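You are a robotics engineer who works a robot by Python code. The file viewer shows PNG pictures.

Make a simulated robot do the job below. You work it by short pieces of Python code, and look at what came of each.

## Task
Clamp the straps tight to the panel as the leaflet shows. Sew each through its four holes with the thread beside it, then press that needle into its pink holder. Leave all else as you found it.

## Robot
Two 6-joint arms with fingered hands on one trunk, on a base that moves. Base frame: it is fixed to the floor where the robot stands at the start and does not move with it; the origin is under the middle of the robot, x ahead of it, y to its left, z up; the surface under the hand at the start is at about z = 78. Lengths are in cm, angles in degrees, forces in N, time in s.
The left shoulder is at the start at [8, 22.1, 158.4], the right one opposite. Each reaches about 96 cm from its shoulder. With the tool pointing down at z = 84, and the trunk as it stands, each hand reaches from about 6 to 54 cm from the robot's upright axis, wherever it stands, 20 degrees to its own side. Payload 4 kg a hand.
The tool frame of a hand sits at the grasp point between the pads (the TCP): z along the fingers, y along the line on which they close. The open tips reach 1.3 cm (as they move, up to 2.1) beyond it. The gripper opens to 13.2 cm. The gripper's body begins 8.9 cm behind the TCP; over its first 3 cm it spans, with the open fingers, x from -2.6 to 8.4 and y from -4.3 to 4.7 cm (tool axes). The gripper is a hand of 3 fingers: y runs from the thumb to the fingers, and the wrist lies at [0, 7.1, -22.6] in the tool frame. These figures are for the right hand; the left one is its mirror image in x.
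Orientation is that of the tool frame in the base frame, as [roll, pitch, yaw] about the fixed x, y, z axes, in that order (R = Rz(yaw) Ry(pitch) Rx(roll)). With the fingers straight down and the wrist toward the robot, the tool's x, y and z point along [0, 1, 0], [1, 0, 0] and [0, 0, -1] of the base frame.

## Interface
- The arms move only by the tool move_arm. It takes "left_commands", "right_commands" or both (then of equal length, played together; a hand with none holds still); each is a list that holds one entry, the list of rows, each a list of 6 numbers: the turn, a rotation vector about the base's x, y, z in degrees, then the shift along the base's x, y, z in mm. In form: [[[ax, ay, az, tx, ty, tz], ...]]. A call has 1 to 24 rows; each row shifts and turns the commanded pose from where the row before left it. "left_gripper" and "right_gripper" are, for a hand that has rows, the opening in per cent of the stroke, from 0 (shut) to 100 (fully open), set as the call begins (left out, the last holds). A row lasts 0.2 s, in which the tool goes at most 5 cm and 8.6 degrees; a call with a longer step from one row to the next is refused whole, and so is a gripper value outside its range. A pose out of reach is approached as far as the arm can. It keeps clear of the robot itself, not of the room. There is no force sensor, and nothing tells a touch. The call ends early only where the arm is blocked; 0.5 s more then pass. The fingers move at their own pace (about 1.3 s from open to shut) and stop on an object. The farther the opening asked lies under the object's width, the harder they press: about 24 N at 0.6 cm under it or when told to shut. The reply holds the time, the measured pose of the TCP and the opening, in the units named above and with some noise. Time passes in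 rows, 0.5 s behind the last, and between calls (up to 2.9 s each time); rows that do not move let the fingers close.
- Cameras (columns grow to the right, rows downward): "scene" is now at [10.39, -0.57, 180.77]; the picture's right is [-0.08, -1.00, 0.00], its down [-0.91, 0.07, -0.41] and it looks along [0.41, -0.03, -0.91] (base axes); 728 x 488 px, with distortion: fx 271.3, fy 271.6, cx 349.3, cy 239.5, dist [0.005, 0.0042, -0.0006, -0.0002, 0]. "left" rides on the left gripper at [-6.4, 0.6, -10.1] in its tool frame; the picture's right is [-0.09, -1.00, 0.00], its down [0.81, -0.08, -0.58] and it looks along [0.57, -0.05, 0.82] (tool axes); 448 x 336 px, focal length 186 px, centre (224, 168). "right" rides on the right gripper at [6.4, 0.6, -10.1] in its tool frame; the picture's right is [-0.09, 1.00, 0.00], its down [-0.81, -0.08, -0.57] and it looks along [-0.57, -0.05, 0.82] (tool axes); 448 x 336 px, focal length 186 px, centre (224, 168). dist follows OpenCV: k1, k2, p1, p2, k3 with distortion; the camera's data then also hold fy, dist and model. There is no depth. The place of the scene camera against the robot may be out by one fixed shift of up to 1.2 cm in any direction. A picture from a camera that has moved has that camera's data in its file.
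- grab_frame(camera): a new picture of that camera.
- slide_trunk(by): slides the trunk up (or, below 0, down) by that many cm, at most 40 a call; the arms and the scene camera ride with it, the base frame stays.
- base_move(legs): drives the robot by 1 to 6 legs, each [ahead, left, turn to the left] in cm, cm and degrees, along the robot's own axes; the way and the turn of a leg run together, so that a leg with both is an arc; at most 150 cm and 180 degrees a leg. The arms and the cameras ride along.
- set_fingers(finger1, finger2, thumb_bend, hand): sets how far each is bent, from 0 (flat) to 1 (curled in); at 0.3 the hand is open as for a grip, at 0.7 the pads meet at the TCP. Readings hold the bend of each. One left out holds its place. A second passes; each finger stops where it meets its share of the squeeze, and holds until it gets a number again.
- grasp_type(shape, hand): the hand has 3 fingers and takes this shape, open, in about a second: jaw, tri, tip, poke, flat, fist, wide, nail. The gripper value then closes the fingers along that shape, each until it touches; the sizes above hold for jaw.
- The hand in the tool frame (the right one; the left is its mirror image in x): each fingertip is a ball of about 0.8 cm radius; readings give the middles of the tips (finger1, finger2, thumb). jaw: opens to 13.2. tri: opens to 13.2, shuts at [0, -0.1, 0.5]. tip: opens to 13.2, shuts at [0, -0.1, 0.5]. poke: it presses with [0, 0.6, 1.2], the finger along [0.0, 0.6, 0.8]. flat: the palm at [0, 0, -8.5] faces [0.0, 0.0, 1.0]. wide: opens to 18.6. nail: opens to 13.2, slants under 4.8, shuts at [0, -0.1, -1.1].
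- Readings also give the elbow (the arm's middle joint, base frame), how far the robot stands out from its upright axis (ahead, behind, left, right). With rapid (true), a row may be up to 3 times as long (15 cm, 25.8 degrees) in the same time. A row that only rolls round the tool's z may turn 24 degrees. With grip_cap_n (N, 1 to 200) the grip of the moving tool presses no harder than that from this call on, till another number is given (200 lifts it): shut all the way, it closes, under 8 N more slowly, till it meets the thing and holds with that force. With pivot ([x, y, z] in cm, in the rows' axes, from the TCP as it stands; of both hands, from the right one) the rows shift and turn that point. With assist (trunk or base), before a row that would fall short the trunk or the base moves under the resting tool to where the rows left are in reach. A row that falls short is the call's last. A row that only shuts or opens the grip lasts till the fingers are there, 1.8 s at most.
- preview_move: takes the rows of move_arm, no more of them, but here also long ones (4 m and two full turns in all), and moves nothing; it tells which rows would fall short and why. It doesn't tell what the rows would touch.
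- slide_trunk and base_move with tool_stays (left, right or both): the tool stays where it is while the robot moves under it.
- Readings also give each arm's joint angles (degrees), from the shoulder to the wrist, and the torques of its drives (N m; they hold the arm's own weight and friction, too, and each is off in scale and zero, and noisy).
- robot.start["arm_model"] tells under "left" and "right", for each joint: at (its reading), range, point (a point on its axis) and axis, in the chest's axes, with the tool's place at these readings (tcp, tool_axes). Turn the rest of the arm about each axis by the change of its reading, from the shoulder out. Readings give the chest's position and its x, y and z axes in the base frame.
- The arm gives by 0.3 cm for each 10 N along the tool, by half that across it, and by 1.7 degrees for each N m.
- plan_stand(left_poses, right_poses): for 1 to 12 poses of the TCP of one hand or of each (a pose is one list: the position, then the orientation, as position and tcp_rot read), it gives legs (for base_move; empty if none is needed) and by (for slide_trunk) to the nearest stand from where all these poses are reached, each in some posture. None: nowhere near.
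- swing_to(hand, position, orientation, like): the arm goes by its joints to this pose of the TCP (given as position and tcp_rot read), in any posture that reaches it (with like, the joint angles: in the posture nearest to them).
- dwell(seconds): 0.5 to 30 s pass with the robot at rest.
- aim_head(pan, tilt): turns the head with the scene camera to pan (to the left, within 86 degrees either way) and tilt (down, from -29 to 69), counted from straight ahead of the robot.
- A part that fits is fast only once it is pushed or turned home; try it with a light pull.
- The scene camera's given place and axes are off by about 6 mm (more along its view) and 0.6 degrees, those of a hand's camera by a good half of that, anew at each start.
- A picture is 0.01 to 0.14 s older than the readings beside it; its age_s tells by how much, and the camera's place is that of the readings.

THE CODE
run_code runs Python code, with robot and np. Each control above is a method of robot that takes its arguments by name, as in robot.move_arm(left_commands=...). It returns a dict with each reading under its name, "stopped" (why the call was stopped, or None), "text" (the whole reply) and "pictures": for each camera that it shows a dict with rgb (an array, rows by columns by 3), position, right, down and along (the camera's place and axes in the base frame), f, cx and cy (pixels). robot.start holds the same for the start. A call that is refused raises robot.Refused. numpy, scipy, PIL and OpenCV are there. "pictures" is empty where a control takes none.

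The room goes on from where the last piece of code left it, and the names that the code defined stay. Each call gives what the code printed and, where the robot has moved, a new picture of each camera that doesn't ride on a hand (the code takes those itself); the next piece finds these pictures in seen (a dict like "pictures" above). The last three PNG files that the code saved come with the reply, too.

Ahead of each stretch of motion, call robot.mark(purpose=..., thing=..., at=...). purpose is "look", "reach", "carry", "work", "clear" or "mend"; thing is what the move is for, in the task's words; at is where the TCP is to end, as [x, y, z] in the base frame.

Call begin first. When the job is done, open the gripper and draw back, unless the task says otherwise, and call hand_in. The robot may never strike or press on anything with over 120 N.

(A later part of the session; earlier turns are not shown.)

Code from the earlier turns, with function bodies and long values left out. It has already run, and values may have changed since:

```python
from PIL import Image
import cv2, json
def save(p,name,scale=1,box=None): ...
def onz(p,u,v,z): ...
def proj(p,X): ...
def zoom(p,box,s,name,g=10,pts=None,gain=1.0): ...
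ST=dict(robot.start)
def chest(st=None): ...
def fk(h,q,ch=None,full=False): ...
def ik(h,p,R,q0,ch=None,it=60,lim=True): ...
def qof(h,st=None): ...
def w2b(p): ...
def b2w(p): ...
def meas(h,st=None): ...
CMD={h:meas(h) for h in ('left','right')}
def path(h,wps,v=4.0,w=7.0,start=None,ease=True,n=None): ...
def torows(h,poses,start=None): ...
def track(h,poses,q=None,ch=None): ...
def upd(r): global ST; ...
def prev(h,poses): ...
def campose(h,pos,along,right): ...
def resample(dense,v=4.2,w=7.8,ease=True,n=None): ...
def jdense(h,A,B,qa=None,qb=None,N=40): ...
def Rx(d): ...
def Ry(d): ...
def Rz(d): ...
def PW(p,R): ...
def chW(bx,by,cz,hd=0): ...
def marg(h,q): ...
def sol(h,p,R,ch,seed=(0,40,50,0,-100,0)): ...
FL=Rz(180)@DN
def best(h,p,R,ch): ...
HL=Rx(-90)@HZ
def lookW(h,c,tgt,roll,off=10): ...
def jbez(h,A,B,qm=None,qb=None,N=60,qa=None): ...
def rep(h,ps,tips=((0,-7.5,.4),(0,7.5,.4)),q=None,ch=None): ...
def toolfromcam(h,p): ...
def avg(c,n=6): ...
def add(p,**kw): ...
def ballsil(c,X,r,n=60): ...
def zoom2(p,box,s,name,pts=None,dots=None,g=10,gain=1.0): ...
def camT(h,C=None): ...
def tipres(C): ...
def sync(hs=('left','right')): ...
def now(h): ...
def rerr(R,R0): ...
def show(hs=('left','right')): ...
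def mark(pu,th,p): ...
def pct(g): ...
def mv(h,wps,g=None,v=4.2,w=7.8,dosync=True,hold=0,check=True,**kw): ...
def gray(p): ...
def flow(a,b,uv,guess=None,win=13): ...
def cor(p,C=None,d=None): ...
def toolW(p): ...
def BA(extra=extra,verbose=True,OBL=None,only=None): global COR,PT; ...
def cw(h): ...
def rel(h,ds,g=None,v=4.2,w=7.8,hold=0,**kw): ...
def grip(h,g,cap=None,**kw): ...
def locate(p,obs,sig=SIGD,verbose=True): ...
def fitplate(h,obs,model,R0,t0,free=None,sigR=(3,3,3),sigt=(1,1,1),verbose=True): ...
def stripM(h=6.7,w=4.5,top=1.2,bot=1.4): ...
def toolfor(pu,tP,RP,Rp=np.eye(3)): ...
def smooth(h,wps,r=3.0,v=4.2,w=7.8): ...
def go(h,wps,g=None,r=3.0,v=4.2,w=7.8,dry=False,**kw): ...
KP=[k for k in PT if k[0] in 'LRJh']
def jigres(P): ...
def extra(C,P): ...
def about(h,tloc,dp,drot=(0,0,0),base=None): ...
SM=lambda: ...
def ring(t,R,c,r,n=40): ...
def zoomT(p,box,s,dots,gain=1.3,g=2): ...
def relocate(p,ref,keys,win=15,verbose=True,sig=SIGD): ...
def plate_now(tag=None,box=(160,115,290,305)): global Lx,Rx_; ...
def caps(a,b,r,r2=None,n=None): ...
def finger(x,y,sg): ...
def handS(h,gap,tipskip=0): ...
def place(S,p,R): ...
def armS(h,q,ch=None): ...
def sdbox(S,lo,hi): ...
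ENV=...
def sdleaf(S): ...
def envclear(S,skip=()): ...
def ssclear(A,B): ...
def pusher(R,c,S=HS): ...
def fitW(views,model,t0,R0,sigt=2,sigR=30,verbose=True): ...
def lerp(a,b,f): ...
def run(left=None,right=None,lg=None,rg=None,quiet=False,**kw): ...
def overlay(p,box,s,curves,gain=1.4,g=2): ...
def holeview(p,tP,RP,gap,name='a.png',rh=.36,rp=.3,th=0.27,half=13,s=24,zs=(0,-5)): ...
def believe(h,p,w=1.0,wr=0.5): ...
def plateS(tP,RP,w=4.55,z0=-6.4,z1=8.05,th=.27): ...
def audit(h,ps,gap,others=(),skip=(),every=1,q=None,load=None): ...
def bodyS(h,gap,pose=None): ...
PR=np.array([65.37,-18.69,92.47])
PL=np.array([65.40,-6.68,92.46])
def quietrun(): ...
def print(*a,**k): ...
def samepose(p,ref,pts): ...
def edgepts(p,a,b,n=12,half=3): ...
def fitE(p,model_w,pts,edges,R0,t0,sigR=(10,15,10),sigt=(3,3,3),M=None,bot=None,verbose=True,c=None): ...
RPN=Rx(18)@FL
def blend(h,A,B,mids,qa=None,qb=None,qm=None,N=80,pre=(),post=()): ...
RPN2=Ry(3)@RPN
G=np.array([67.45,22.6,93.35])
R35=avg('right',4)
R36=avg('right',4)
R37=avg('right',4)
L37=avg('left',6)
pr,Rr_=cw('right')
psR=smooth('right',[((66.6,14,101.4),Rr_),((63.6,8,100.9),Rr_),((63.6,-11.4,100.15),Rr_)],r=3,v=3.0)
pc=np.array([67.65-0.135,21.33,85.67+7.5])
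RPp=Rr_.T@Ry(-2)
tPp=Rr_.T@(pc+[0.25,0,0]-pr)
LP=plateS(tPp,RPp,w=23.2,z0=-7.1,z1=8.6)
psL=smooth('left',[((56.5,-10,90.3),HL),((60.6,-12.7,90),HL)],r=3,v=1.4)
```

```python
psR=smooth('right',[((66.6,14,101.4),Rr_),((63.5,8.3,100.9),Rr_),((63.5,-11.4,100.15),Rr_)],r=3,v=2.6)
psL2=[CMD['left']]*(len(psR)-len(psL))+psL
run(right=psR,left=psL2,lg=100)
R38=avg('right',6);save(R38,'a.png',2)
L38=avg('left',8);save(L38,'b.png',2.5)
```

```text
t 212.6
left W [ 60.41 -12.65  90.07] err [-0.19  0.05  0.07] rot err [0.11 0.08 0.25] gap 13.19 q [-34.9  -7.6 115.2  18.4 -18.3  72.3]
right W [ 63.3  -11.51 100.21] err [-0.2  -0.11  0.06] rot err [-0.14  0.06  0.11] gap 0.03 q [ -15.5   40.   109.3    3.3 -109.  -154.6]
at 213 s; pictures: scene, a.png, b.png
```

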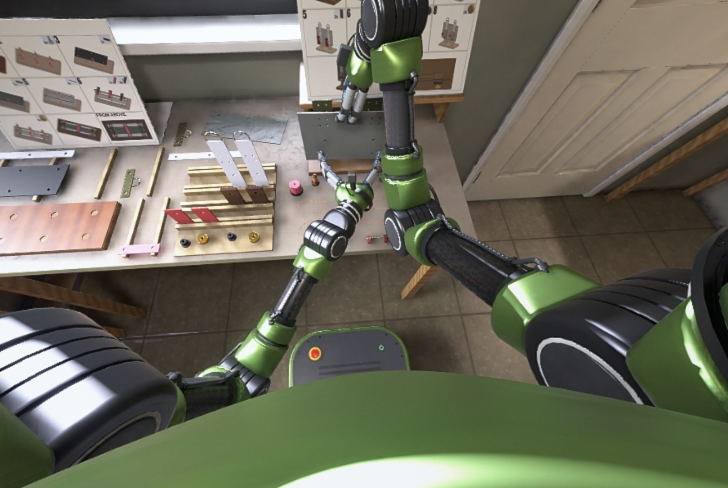

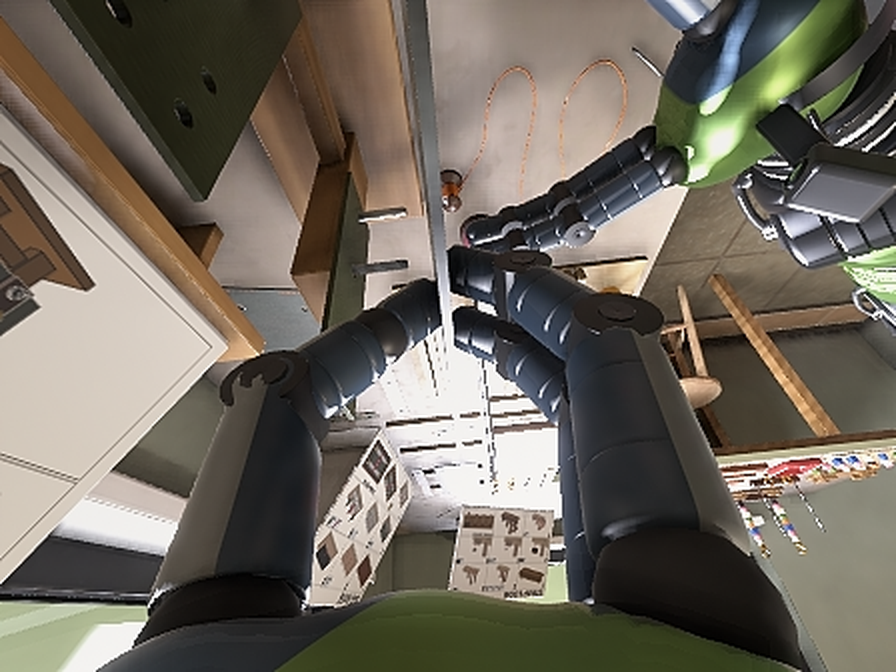

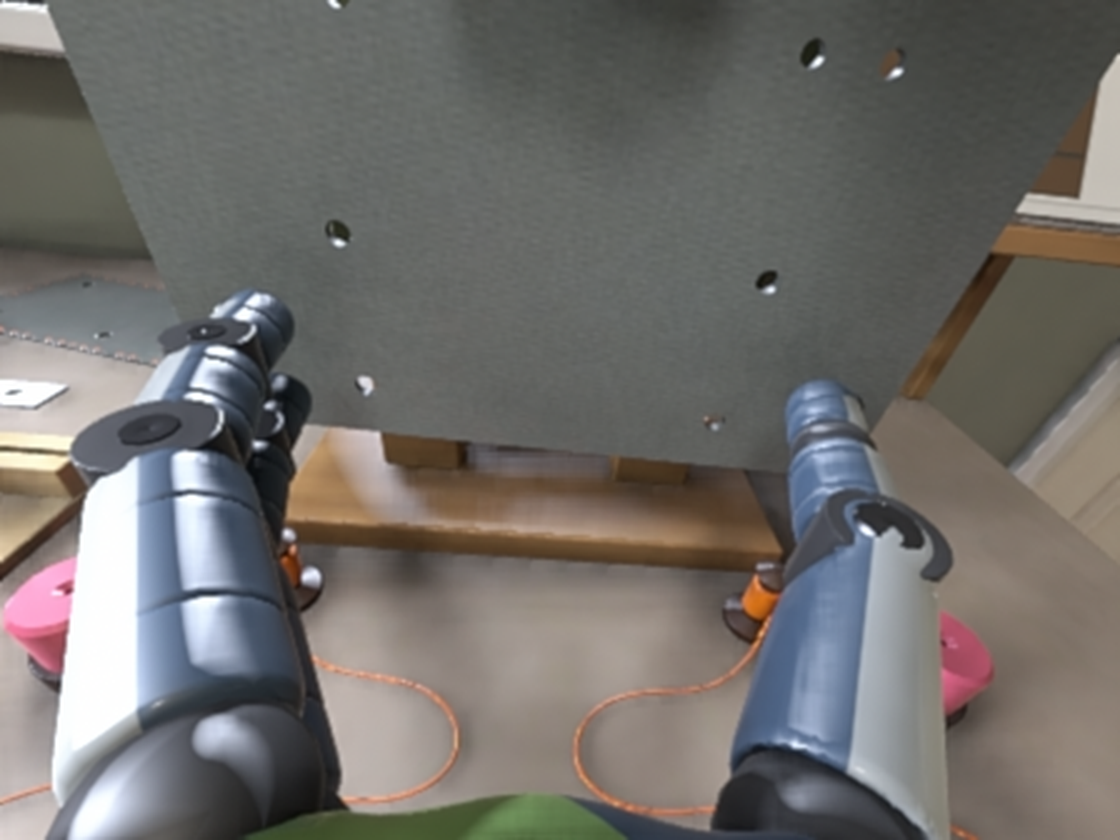

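```python
def tiles(p,cs,half=10,s=14,name='a.png',gain=1.4,cols=4,marks=None,g=4):
    ims=[]
    for i,c in enumerate(cs):
        box=(int(round(c[0]))-half,int(round(c[1]))-half,int(round(c[0]))+half,int(round(c[1]))+half)
        im=zoom(p,box,s,None,g,gain=gain)
        if marks is not None:
            for uv,col in marks:
                for q in np.array(uv).reshape(-1,2):
                    cv2.circle(im,(int(round((q[0]-box[0])*s)),int(round((q[1]-box[1])*s))),1,col,-1)
        ims.append(im)
    while len(ims)%cols: ims.append(ims[0]*0)
    im=np.vstack([np.hstack(ims[i:i+cols]) for i in range(0,len(ims),cols)])
    if name: Image.fromarray(im).save(name)
    return im
tiles(L38,[(135,93),(306,112),(145,153),(285,169),(325,21),(357,25),(135,2)],half=10,s=16)
zoom2(L38,(100,150,330,250),5,'b.png',pts=[PT[k] for k in KP],gain=1.3);
zoom2(R38,(130,0,270,200),5,'c.png',pts=[PT[k] for k in KP],gain=1.3);
```

```text
at 213 s; pictures: a.png, b.png, c.png
```

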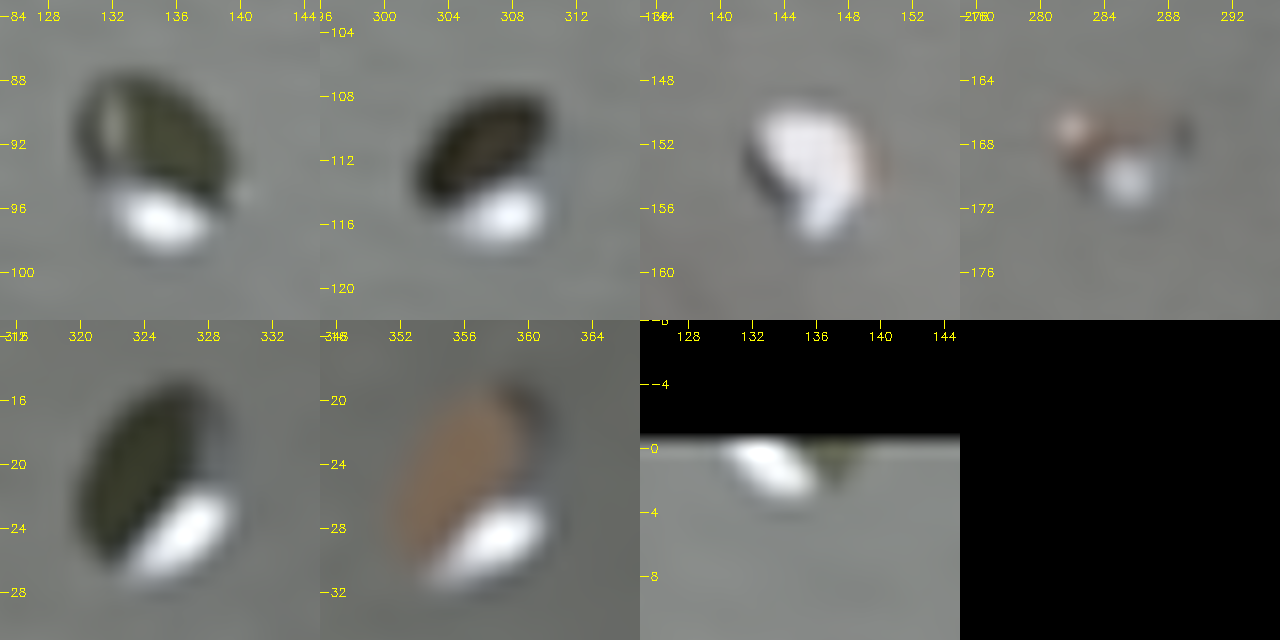

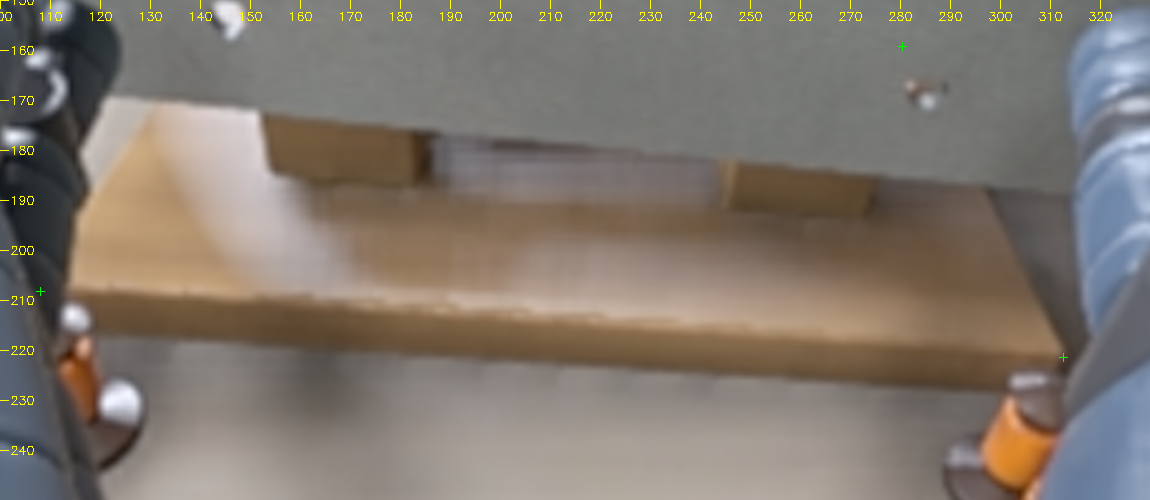

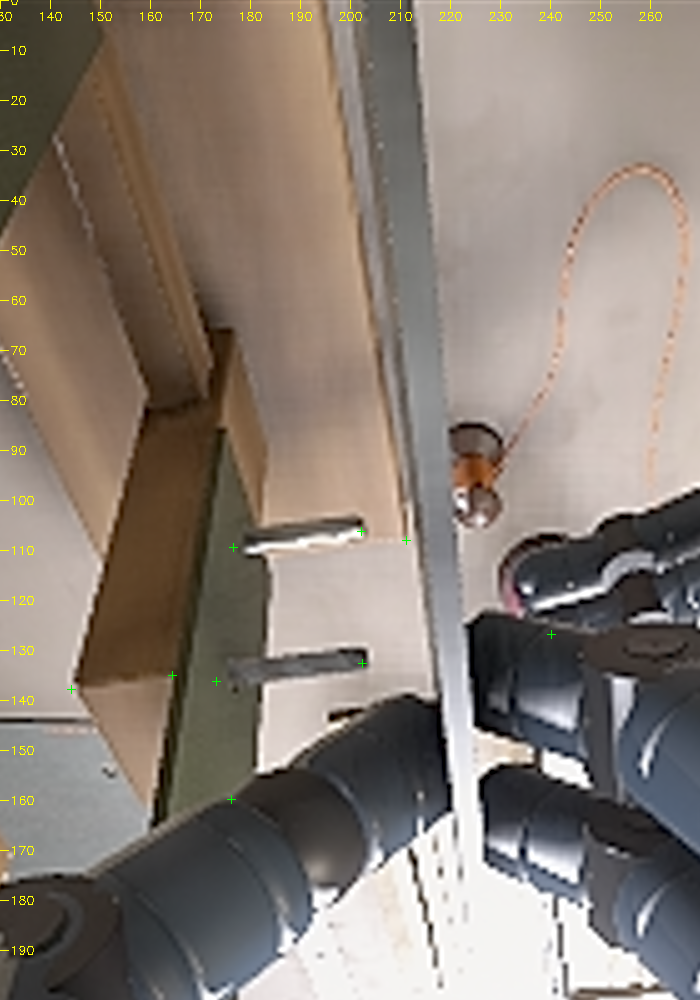

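```python
def PM(): return {'uL':(0,6,0),'uR':(0,-6,0),'lL':(0,6,-5),'lR':(0,-6,-5),'cR':(0,-5.1,5.02),'dR':(0,-6.9,5.02),'cL':(0,6.9,5.02),'dL':(0,5.1,5.02)}
p=L38
LM={'JFR':(312.5,221.3),(68.73,-4.75,79.65):(154.3,184.7),(68.73,-8.6,79.65):(182,186.7),(68.73,-16.8,79.65):(246.8,191.4),(68.73,-20.62,79.65):(273.8,193.3)}
print(PT['JFR'],PT['JFL'],PT['RpF0'],PT['LpFL'],PT['LpFR'])
p['d']=np.zeros(6)
ob={'uL':(134.7,93.2),'uR':(306.4,112.5),'lL':(145.4,153.6),'lR':(285.3,168.8),'cR':(324.9,21.0),'dR':(356.8,25.2)}
fitW([(p,ob)],PM,np.array([63.6,-12.7,92.4]),np.eye(3))
locate(p,LM)
tp,Rp=fitW([(p,ob)],PM,np.array([63.6,-12.7,92.4]),np.eye(3))
q=R38
locate(q,{'LuT':(203,131.3),'LlT':(202.7,105.5),'JFL':(211.3,107.5),'LpBR':(144.8,136.5)})
c=cor(q)
eF=edgepts(q,(213,5),(221,110),8,2);eB_=edgepts(q,(203.5,5),(214,110),8,2)
print([onz(c,u,v,101.05).round(2).tolist() for u,v in eF]);print([onz(c,u,v,101.05).round(2).tolist() for u,v in eB_]);print(c['position'])
print(tp+Rp@[0,0,8.6],tp+Rp@[0,-6,8.6])
```

```text
[ 64.71 -24.56  79.65] [64.82 -0.67 79.46] [ 68.74 -16.83  79.84] [68.83 -4.76 94.34] [68.84 -8.66 94.35]
u [ 63.33 -12.55  92.85] l [ 63.52 -12.5   87.85] twist,pitch,roll [-1.63 -2.21  0.55] sd [0.03 0.03 0.02 0.16 0.52 0.5 ] 
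res [-0.2 -0.8  0.3  0.5  0.5  0.8 -0.3 -0.4 -0.5 -0.1  0.2  0.1]
locate [-0.02 -0.02 -0.24 -0.13  0.2   0.12] res px [ 0.4 -1.5  0.   0.2  1.9  0.5 -1.5  0.4 -0.6  0.6]
u [ 63.31 -12.56  92.6 ] l [ 63.49 -12.52  87.6 ] twist,pitch,roll [-1.52 -2.01  0.42] sd [0.03 0.03 0.02 0.16 0.52 0.5 ] 
res [-0.2 -0.8  0.3  0.5  0.5  0.8 -0.3 -0.4 -0.5 -0.1  0.2  0.1]
locate [ 0.05  0.05  0.08  0.03 -0.05  0.02] res px [-0.1  0.3 -0.1 -0.1  0.1 -0.1 -0.1  0.2]
[[62.87, -19.27, 101.05], [62.88, -18.89, 101.05], [62.9, -18.48, 101.05], [62.92, -18.01, 101.05], [62.91, -17.49, 101.05], [62.94, -16.9, 101.05], [62.96, -16.22, 101.05], [63.0, -15.45, 101.05]]
[[63.17, -19.3, 101.05], [63.23, -18.93, 101.05], [63.26, -18.51, 101.05], [63.21, -18.05, 101.05], [63.23, -17.53, 101.05], [63.26, -16.94, 101.05], [63.35, -16.27, 101.05], [63.37, -15.5, 101.05]]
[ 62.97 -20.84 108.53]
[ 63.01 -12.62 101.19] [ 62.85 -18.62 101.14]
at 213 s; pictures: none, as the robot has not moved
```

```python
pr,Rr_=cw('right')
cur=np.array([63.33,-12.56,92.66]);Rcur=Rz(-1.55)@Ry(-2.1)@Rx(0.47)
tPp=Rr_.T@(cur-pr);RPp=Rr_.T@Rcur
tg=toolfor((64.68,-12.685,92.465),tPp,RPp,Rz(-0.1)@Ry(-0.3))
print(tg[0],ik('right',*PW(*tg),qof('right')))
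mv('right',[tg],v=0.5,w=1,dosync=False)
L39=avg('left',10);R39=avg('right',6)
samepose(L39,L38,[(312,221),(154,185),(182,187),(247,191),(274,193)])
tiles(L39,[(141,91),(300,109),(151,149),(281,164),(317,21),(347,25),(140,3),(110,2)],half=10,s=16)
zoom(R39,(130,0,270,200),5,'c.png',gain=1.3);save(L39,'b.png',2)
```

```text
[ 65.06 -11.46  99.94] (array([ -14.07,   42.28,  103.15,    5.4 , -107.12, -156.01]), np.float64(0.0002880580278504863))
t 217.4
right W [ 65.03 -11.49  99.9 ] err [-0.02 -0.03 -0.04] rot err [-0.14 -0.25 -0.17] gap 0.02 q [ -14.6   42.1  104.4    4.7 -107.9 -155.8]
shift [-0.11 -0.15] spread [35.18  5.2 ]
at 218 s; pictures: scene, a.png, c.png, b.png
```

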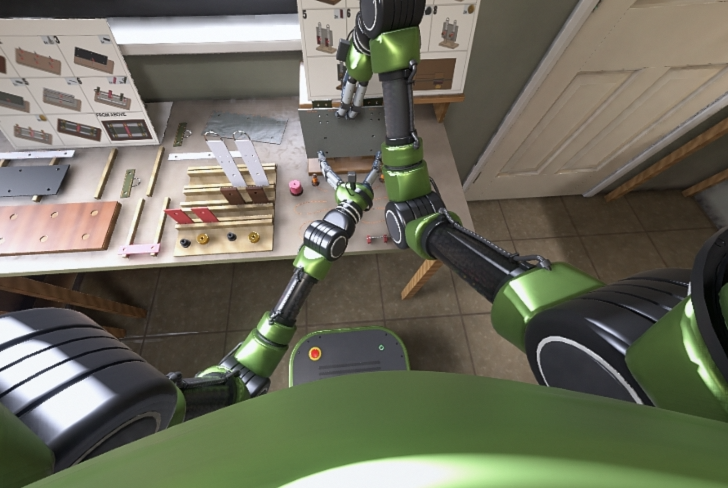

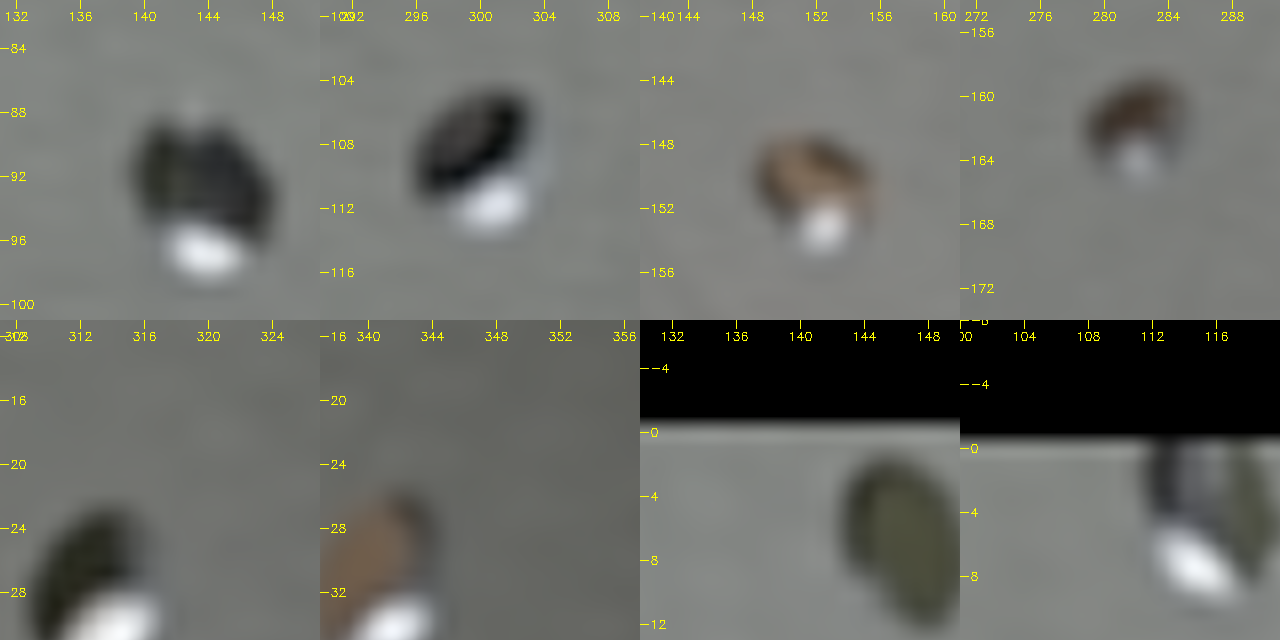

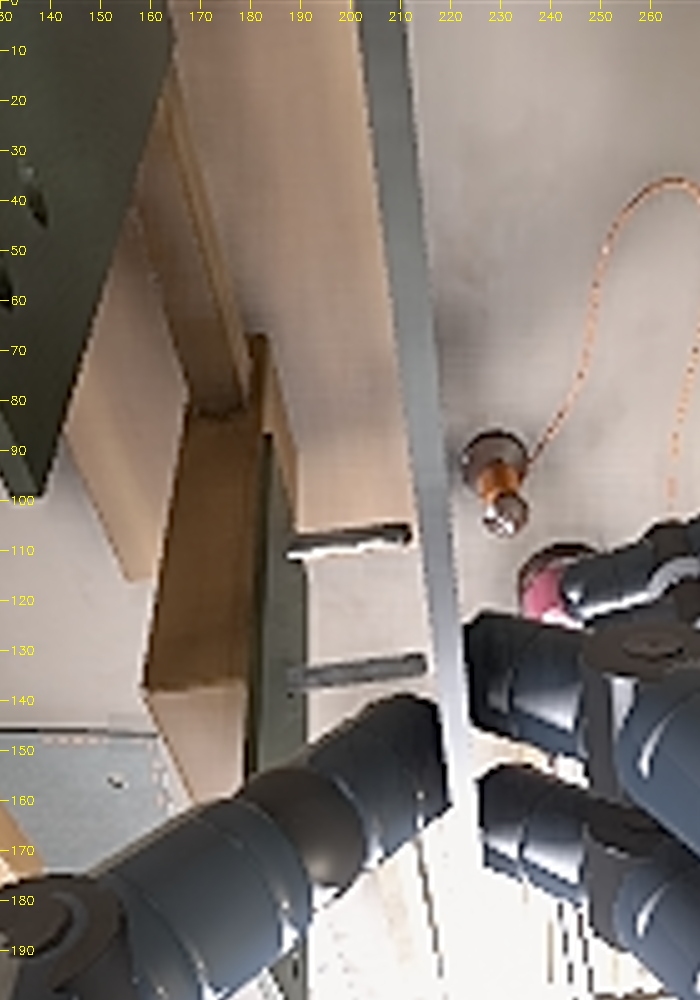

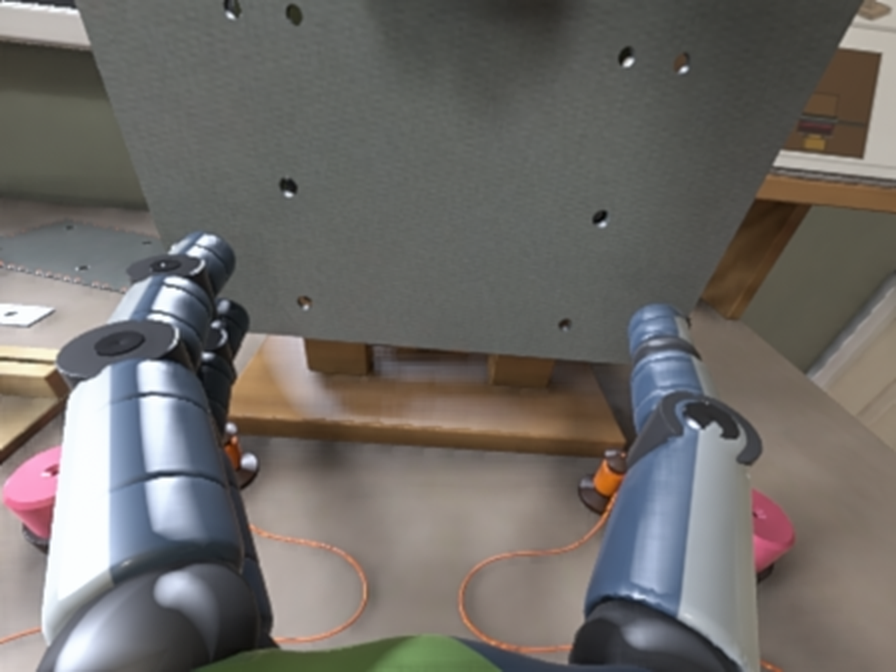

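```python
p=L39
ob={'uL':(143.6,93.3),'uR':(299.8,109.0),'lL':(151.7,150.9),'lR':(282.0,162.1),'cR':(312.8,28.0),'dR':(340.6,31.2),'dL':(146.6,6.9),'cL':(115.6,4.0)}
tp,Rp=fitW([(p,ob)],PM,np.array([64.6,-12.7,92.4]),np.eye(3))
c=cor(p);I=np.eye(3);M=PM()
pins={'uL':PL,'uR':PR,'lL':PL+[0,0,-5],'lR':PR+[0,0,-5]}
marks=[]
for k in pins:
    marks+= [(proj(c,ring(tp,Rp,M[k],.36)),(255,0,0)),(proj(c,ring(tp,Rp,np.array(M[k])+[.3,0,0],.36)),(255,255,0)),(proj(c,ring(pins[k],I,(0,0,0),.3)),(0,255,255))]
    print(k,tp+Rp@M[k]-pins[k])
im1=tiles(p,[ob[k] for k in pins],half=8,s=20,name=None,marks=marks,gain=2.0)
im2=tiles(p,[ob[k] for k in pins],half=8,s=20,name=None,gain=2.0)
Image.fromarray(np.vstack([im1,im2])).save('a.png')
q=R39
locate(q,{'LuT':(215.3,132.5),'LlT':(212.3,106.7),'LpBR':(158.8,137.5)})
cq=cor(q)
eF=edgepts(q,(212,5),(220.3,110),8,2);eB_=edgepts(q,(202,5),(214,110),8,2)
print([onz(cq,u,v,101.05).round(2).tolist() for u,v in eF]);print([onz(cq,u,v,101.05).round(2).tolist() for u,v in eB_]);print(cq['position'])
print(tp+Rp@[0,0,8.6],tp+Rp@[0,-6,8.6])
```

```text
u [ 64.72 -12.69  92.3 ] l [ 64.73 -12.68  87.3 ] twist,pitch,roll [-0.22 -0.03  0.05] sd [0.03 0.02 0.01 0.1  0.4  0.45] 
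res [ 0.4  0.   0.2  0.5  0.9 -0.   0.3  0.3 -0.4 -0.3 -0.3  0.3 -0.4  0.6 -0.1 -1.3]
uL [-0.65 -0.01 -0.15]
uR [-0.67  0.   -0.17]
lL [-0.65 -0.   -0.15]
lR [-0.67  0.01 -0.17]
locate [ 0.02  0.05  0.09  0.03 -0.02  0.03] res px [ 0.1  0.2  0.2 -0.3 -0.2  0.4]
[[64.83, -19.32, 101.05], [64.83, -18.96, 101.05], [64.84, -18.55, 101.05], [64.83, -18.11, 101.05], [64.85, -17.6, 101.05], [64.86, -17.04, 101.05], [64.84, -16.39, 101.05], [64.86, -15.65, 101.05]]
[[65.12, -19.34, 101.05], [65.12, -18.98, 101.05], [65.13, -18.58, 101.05], [65.14, -18.14, 101.05], [65.14, -17.64, 101.05], [65.14, -17.07, 101.05], [65.14, -16.43, 101.05], [65.14, -15.69, 101.05]]
[ 65.1  -20.78 108.28]
[ 64.72 -12.7  100.9 ] [ 64.7 -18.7 100.9]
at 218 s; pictures: a.png
```

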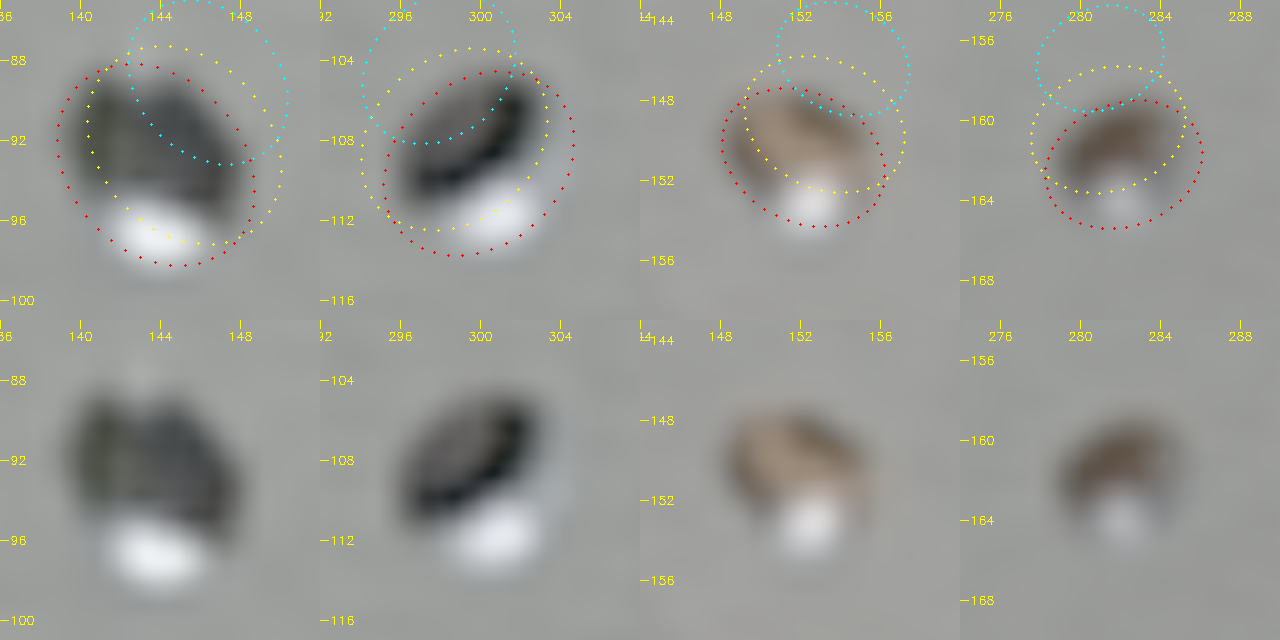

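```python
rel('right',[(1.0,0,-0.01)],v=0.35)
L40=avg('left',8);R40=avg('right',4)
tiles(L40,[(148,91),(295,106),(155,148),(279,158)],half=10,s=16)
zoom(R40,(130,0,270,200),4,'c.png',gain=1.3);save(L40,'b.png',2)
```

```text
t 221.7
right W [ 66.1  -11.54  99.96] err [ 0.04 -0.08  0.03] rot err [-0.01 -0.14 -0.07] gap 0.02 q [ -14.3   43.2  102.1    4.9 -106.8 -156.1]
at 222 s; pictures: scene, a.png, c.png, b.png
```

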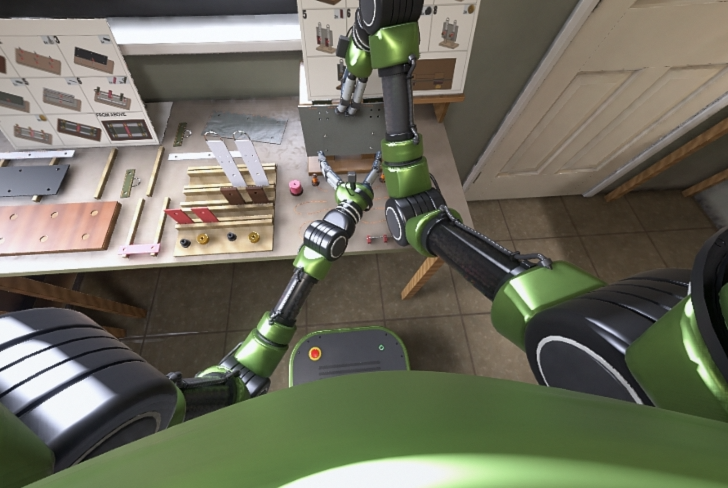

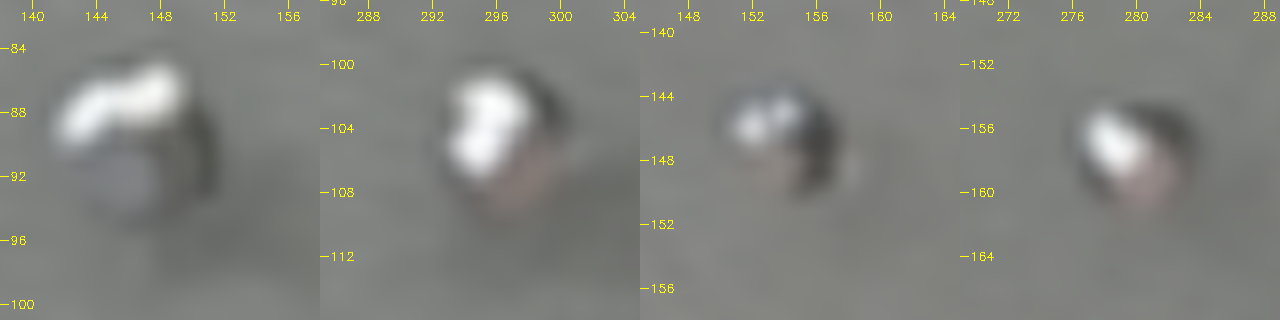

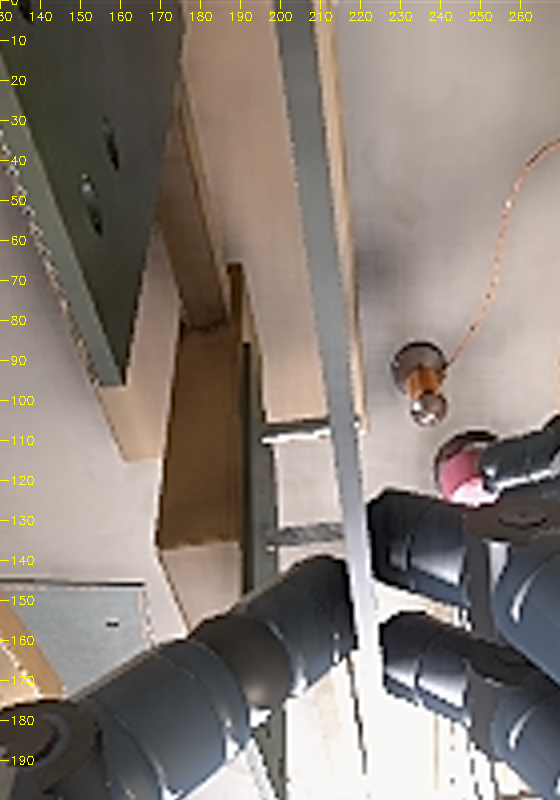

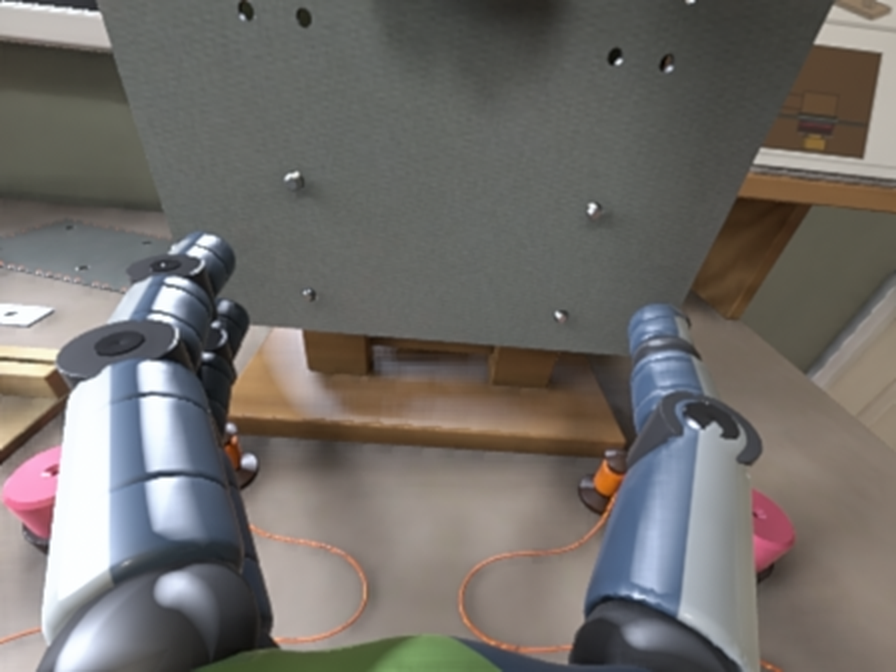

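```python
pr,Rr_=cw('right');pl,Rl=cw('left')
xsL=[61.4,62.8,63.9,64.45,65.0,65.55,66.1,66.6,66.9]
xsR=[0,0,0,0.1,0.6,1.15,1.7,2.15,2.35]
mark('work','grey panel',(66.9,-12.7,90))
run(left=[PW((x,pl[1],pl[2]),Rl) for x in xsL],right=[PW(pr+[x,0,0],Rr_) for x in xsR])
L41=avg('left',6);R41=avg('right',4)
zoom(R41,(130,0,270,200),4,'c.png',gain=1.3);save(L41,'b.png',2);print(ST['left_fingertips'],ST['right_fingertips'])
```

```text
t 224.3
left W [ 66.68 -12.81  89.96] err [-0.22 -0.11 -0.04] rot err [0.04 0.09 0.13] gap 13.19 q [-29.7   0.5 106.8  33.4 -20.2  58.2]
right W [ 68.33 -11.57 100.03] err [-0.08 -0.11  0.1 ] rot err [ 0.   -0.24 -0.01] gap 0.02 q [ -13.6   45.5   97.     5.3 -103.9 -156.8]
[[-1.19, 7.38, 0.56], [1.18, 7.42, 0.49], [-0.03, -7.5, 0.37]] [[1.2, 0.32, 0.26], [-1.15, 0.31, 0.34], [0.04, -0.55, 0.26]]
at 224 s; pictures: scene, c.png, b.png
```

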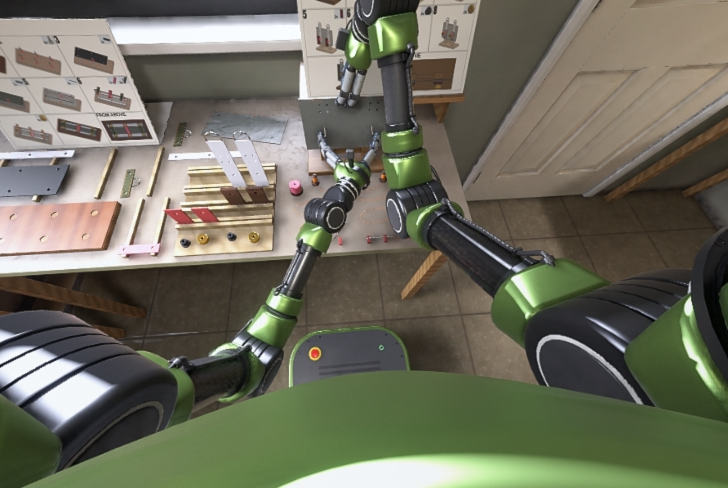

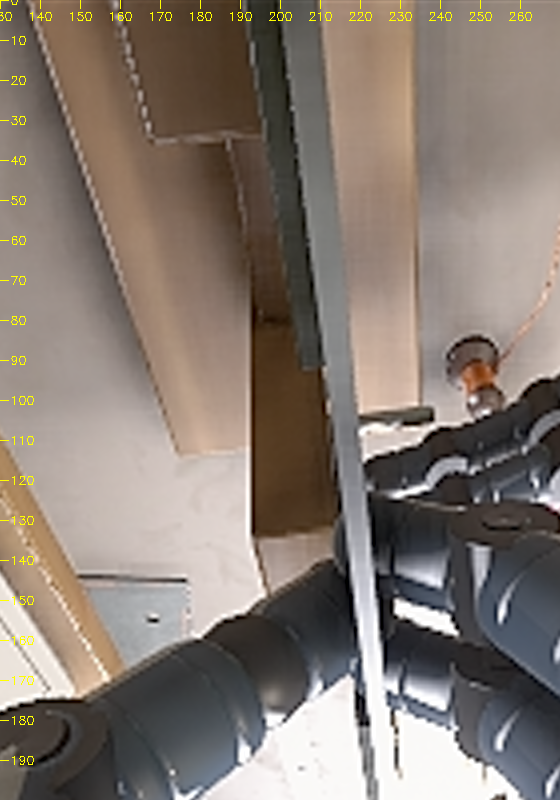

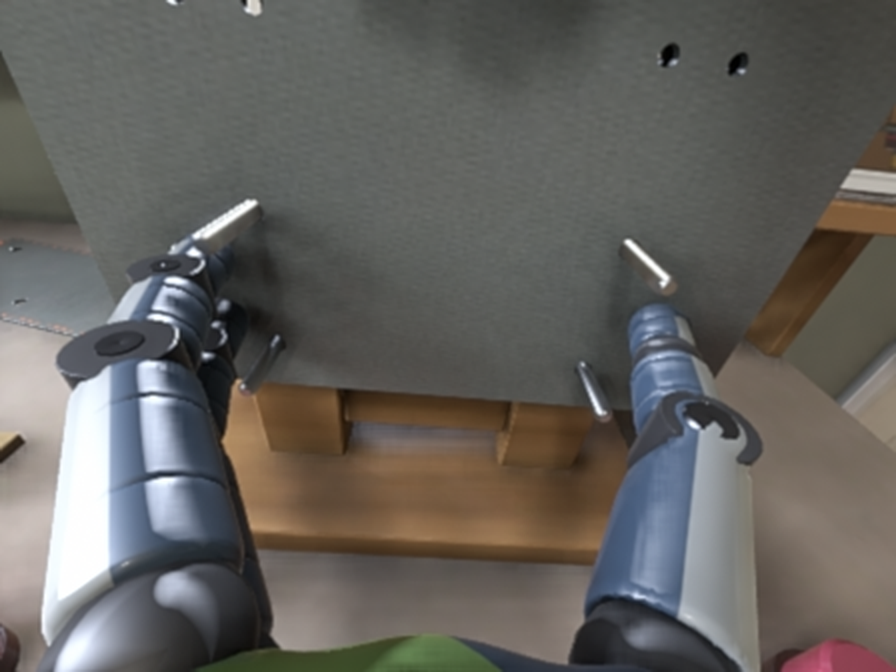

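```python
del ENV['panel']
ENV['panelJ']=((68.15,-24.3,85.4),(68.47,-1.1,101.1))
for pit in (2,5):
  Rs=Ry(pit)@Rx(18)@FL
  for pos in ((61,11.9,96),(61,11.9,103.3),(63.6,0,103.3),(63.6,-18.7,103.2),(65,-18.7,103.2),(63.6,-6.7,103.2)):
    q,e=ik('right',*PW(pos,Rs),qof('right'),lim=False);print(pit,pos,q.round(0),round(e,2))
print(ST.get('chest_position'),[k for k in ST.keys()])
```

```text
2 (61, 11.9, 96) [ -39.   45.   88.  -12.  -93. -138.] 0.01
2 (61, 11.9, 103.3) [ -39.   52.   88.  -12. -100. -140.] 0.01
2 (63.6, 0, 103.3) [ -27.   47.   99.   -5. -105. -148.] 0.0
2 (63.6, -18.7, 103.2) [  -6.   42.  112.   10. -113. -159.] 0.0
2 (65, -18.7, 103.2) [  -6.   43.  109.   10. -111. -159.] 0.0
2 (63.6, -6.7, 103.2) [ -20.   45.  105.   -0. -109. -152.] 0.01
5 (61, 11.9, 96) [ -38.   46.   86.  -10.  -95. -138.] 0.01
5 (61, 11.9, 103.3) [ -38.   54.   86.  -11. -102. -139.] 0.01
5 (63.6, 0, 103.3) [ -26.   49.   97.   -3. -107. -147.] 0.0
5 (63.6, -18.7, 103.2) [  -6.   44.  109.   11. -115. -158.] 0.0
5 (65, -18.7, 103.2) [  -6.   45.  106.   10. -113. -159.] 0.0
5 (63.6, -6.7, 103.2) [ -20.   46.  103.    1. -110. -151.] 0.0
None ['stopped', 'text', 't', 'left_position', 'left_tcp_rot', 'left_finger_gap', 'left_shape', 'left_bend', 'left_fingertips', 'left_joint angles', 'left_joint torques', 'left_elbow', 'right_position', 'right_tcp_rot', 'right_finger_gap', 'right_shape', 'right_bend', 'right_fingertips', 'right_joint angles', 'right_joint torques', 'right_elbow', 'trunk travel left (down, up)', 'robot x, y, heading', 'stands out', 'chest position', 'chest axes', 'head pan, tilt', 'pictures', 'arm_model', "right joints allow a turn about the tool's z of", "left joints allow a turn about the tool's z of", 'left hand out of reach, approached as far as the arm can']
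at 224 s; pictures: none, as the robot has not moved
```

```python
Rs=Ry(5)@Rx(18)@FL
tests=[('right',(61,18.3,96),Rs,(-38,46,86,-10,-95,-138)),('right',(63.6,-18.7,103.2),Rs,(-6,44,109,11,-110,-158)),
('left',(60.5,-18.7,87),HL,(-40,-5,110,10,-20,80)),('left',(45.5,24.5,84),HL,(20,-30,120,100,-60,-10)),('left',(49.3,30.9,84),HL,(20,-30,120,100,-60,-10)),('left',(49.3,24.5,92),HL,(20,-30,120,100,-60,-10)),('left',(50.5,11.9,84),HL,(0,-30,120,80,-40,10)),('left',(54.3,11.9,92),HL,(0,-30,120,80,-40,10)),('left',(64,-6.7,90),HL,(-20,-10,120,50,-25,40)),('left',(64,-18.7,90),HL,(-40,-5,110,10,-20,80))]
c0=b2w(ST['chest position']);print(c0,ST['robot x, y, heading'])
for dx,dz in ((0,0),(0,6),(0,10),(-6,0),(-6,5)):
    ch=(w2b(c0+[dx,0,dz]),chest()[1]);print('stand',dx,dz)
    for h,pos,R_,sd in tests:
        q,e=ik(h,*PW(pos,R_),sd,ch,lim=False,it=200);el=b2w(fk(h,q,ch,True)[2][2])
        print('  ',h,pos,q.round(0),round(e,2),'m',round(marg(h,q)),'elbow',(el-c0-[dx,0,dz]).round(0))
```

```text
[  3.38  -9.49 121.05] [0.31, -10.1, -14.5]
stand 0 0
   right (61, 18.3, 96) [ -43.   52.   74.  -13.  -89. -133.] 0.01 m 26 elbow [ 31.   0. -20.]
   right (63.6, -18.7, 103.2) [  -6.   44.  109.   11. -115. -158.] 0.0 m 0 elbow [ 36. -18. -25.]
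   left (60.5, -18.7, 87) [-42.  -2. 104.  -7. -12.  97.] 0.0 m 43 elbow [  9.  21. -38.]
   left (45.5, 24.5, 84) [ 56. -24. 118.  90. -97.   4.] 0.0 m 18 elbow [  1.  12. -36.]
   left (49.3, 30.9, 84) [ 56. -12. 109.  91. -97.   7.] 0.0 m 18 elbow [  5.  19. -37.]
   left (49.3, 24.5, 92) [ 48. -19. 128.  90. -89.  19.] 0.0 m 19 elbow [  1.  16. -37.]
   left (50.5, 11.9, 84) [ 19. -31. 122.  89. -60.   2.] 0.0 m 25 elbow [ -8.  17. -34.]
   left (54.3, 11.9, 92) [ 16. -24. 131.  79. -58.  21.] 0.0 m 16 elbow [ -4.  19. -36.]
   left (64, -6.7, 90) [-23.  -6. 114.  48. -25.  45.] 0.0 m 33 elbow [  7.  22. -38.]
   left (64, -18.7, 90) [-39.   3. 104.   6. -17.  84.] 0.01 m 43 elbow [ 11.  19. -37.]
stand 0 6
   right (61, 18.3, 96) [ -43.   47.   72.  -13.  -83. -132.] 0.0 m 32 elbow [ 30.  -1. -23.]
   right (63.6, -18.7, 103.2) [  -6.   36.  109.   10. -108. -159.] 0.0 m 7 elbow [ 33. -19. -28.]
   left (60.5, -18.7, 87) [-42.  -2.  94. -35.  -3. 125.] 0.01 m 47 elbow [  9.  21. -38.]
   left (45.5, 24.5, 84) [ 56. -23. 107.  89. -97.  -6.] 0.0 m 18 elbow [  1.  13. -36.]
   left (49.3, 30.9, 84) [ 56. -12.  99.  90. -97.  -3.] 0.0 m 18 elbow [  5.  19. -37.]
   left (49.3, 24.5, 92) [ 48. -20. 119.  90. -89.   9.] 0.0 m 26 elbow [  1.  15. -36.]
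   left (50.5, 11.9, 84) [ 19. -29. 111.  94. -60.  -9.] 0.0 m 36 elbow [ -7.  17. -35.]
   left (54.3, 11.9, 92) [ 16. -25. 122.  85. -57.   9.] 0.0 m 25 elbow [ -5.  19. -36.]
   left (64, -6.7, 90) [-23.  -7. 105.  69. -20.  22.] 0.0 m 42 elbow [  6.  23. -38.]
   left (64, -18.7, 90) [-39.   2.  95.  14.  -7.  76.] 0.01 m 52 elbow [ 11.  19. -37.]
stand 0 10
   right (61, 18.3, 96) [ -43.   45.   70.  -13.  -78. -131.] 0.0 m 37 elbow [ 29.  -2. -24.]
   right (63.6, -18.7, 103.2) [  -6.   32.  109.   10. -103. -160.] 0.0 m 12 elbow [ 31. -19. -30.]
   left (60.5, -18.7, 87) [-42.  -1.  87.  19.   5.  71.] 0.01 m 60 elbow [  9.  20. -38.]
   left (45.5, 24.5, 84) [ 56. -21.  99.  89. -96. -12.] 0.0 m 19 elbow [  2.  14. -36.]
   left (49.3, 30.9, 84) [ 56. -10.  91.  89. -97. -10.] 0.0 m 18 elbow [  5.  20. -38.]
   left (49.3, 24.5, 92) [ 48. -20. 112.  90. -89.   2.] 0.0 m 26 elbow [  1.  15. -36.]
   left (50.5, 11.9, 84) [ 19. -27. 103.  98. -61. -16.] 0.01 m 39 elbow [ -6.  18. -35.]
   left (54.3, 11.9, 92) [ 16. -25. 115.  89. -56.   1.] 0.0 m 32 elbow [ -4.  19. -36.]
   left (64, -6.7, 90) [-23.  -7.  98.  88. -18.   2.] 0.0 m 49 elbow [  6.  23. -38.]
   left (64, -18.7, 90) [-39.   2.  88.  85.  -2.   5.] 0.01 m 59 elbow [ 11.  19. -37.]
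stand -6 0
   right (61, 18.3, 96) [ -39.   60.   58.  -11.  -81. -134.] 0.0 m 34 elbow [ 34.   0. -16.]
   right (63.6, -18.7, 103.2) [  -5.   49.   96.   10. -107. -160.] 0.0 m 8 elbow [ 38. -19. -22.]
   left (60.5, -18.7, 87) [-37.   5.  96.  19. -12.  71.] 0.0 m 51 elbow [ 13.  18. -37.]
   left (45.5, 24.5, 84) [ 45. -18. 114.  89. -86.   6.] 0.01 m 29 elbow [  2.  16. -37.]
   left (49.3, 30.9, 84) [ 48.  -7. 104.  90. -89.   7.] 0.0 m 26 elbow [  7.  22. -38.]
   left (49.3, 24.5, 92) [ 39. -12. 123.  87. -81.  21.] 0.0 m 24 elbow [  4.  19. -37.]
   left (50.5, 11.9, 84) [ 14. -21. 116.  86. -55.   6.] 0.0 m 31 elbow [ -3.  20. -36.]
   left (54.3, 11.9, 92) [ 12. -14. 124.  75. -56.  25.] 0.0 m 23 elbow [  2.  21. -37.]
   left (64, -6.7, 90) [-19.   2. 105.  54. -27.  40.] 0.0 m 42 elbow [ 12.  21. -37.]
   left (64, -18.7, 90) [-34.  10.  95.  24. -16.  67.] 0.0 m 52 elbow [ 16.  17. -36.]
stand -6 5
   right (61, 18.3, 96) [ -39.   56.   56.  -11.  -76. -133.] 0.0 m 39 elbow [ 33.  -0. -18.]
   right (63.6, -18.7, 103.2) [  -5.   44.   96.   10. -102. -161.] 0.0 m 11 elbow [ 36. -19. -25.]
   left (60.5, -18.7, 87) [-37.   5.  88.  53.  -5.  37.] 0.01 m 59 elbow [ 13.  18. -37.]
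   left (45.5, 24.5, 84) [ 45. -18. 105.  90. -86.  -2.] 0.01 m 29 elbow [  2.  17. -37.]
   left (49.3, 30.9, 84) [ 48.  -7.  96.  90. -89.  -1.] 0.0 m 26 elbow [  7.  22. -38.]
   left (49.3, 24.5, 92) [ 39. -14. 115.  88. -80.  12.] 0.0 m 32 elbow [  3.  19. -37.]
   left (50.5, 11.9, 84) [ 14. -21. 108.  92. -55.  -4.] 0.0 m 39 elbow [ -2.  20. -36.]
   left (54.3, 11.9, 92) [ 12. -15. 117.  81. -54.  14.] 0.0 m 30 elbow [  1.  21. -37.]
   left (64, -6.7, 90) [-19.   1.  97.  69. -23.  22.] 0.0 m 50 elbow [ 11.  21. -37.]
   left (64, -18.7, 90) [-34.   9.  87.  44.  -9.  46.] 0.01 m 60 elbow [ 15.  17. -36.]
at 224 s; pictures: none, as the robot has not moved
```

```python
pr,Rr_=cw('right')
mark('clear','grey panel',pr-Rr_[:,2]*4.2)
run(right=[CMD['right']]*2+[PW(pr-Rr_[:,2]*s,Rr_) for s in (1.2,3.0,4.2)],rg=pct(2.2))
r=upd(robot.base_move(legs=[[-6,0,0]]));print(r['text'][:300],r['robot x, y, heading'])
def syncavg(hs=('left','right'),n=1):
    for h in hs: CMD[h]=PW(*now(h))
sync();show()
L42=avg('left',6);R42=avg('right',4);save(L42,'b.png',2);save(R42,'c.png',2)
```

```text
t 226.9
right W [ 68.73 -12.84 103.89] err [-0.05 -0.12 -0.03] rot err [-0.06 -0.25 -0.08] gap 2.25 q [ -12.3   49.9   96.5    6.3 -107.9 -157.2]
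t: 228.7
left_position: [55.48, -28.24, 89.93]
left_tcp_rot: [-102.2, 89.9, -117.1]
left_finger_gap: 13.19
left_shape: jaw
left_bend: [0.3, 0.3, 0.27]
left_fingertips: [[-1.19, 7.38, 0.56], [1.18, 7.42, 0.49], [-0.03, -7.5, 0.37]]
left_joint angles: [-29.6, 0.6, 0.0, 106.6, 33.5, -20.2, 58.0]
left_j [-5.32, -8.32, -14.3]
left W [ 60.73 -12.87  89.84] err [-0.01 -0.    0.01] rot err [ 0.   -0.01  0.  ] gap 13.19 q [-29.6   0.6 106.6  33.5 -20.2  58. ]
right W [ 62.75 -12.87 103.84] err [-0.03  0.    0.02] rot err [ 0.   -0.02 -0.  ] gap 2.28 q [ -12.3   49.9   96.4    6.3 -107.9 -157.2]
at 229 s; pictures: scene, b.png, c.png
```

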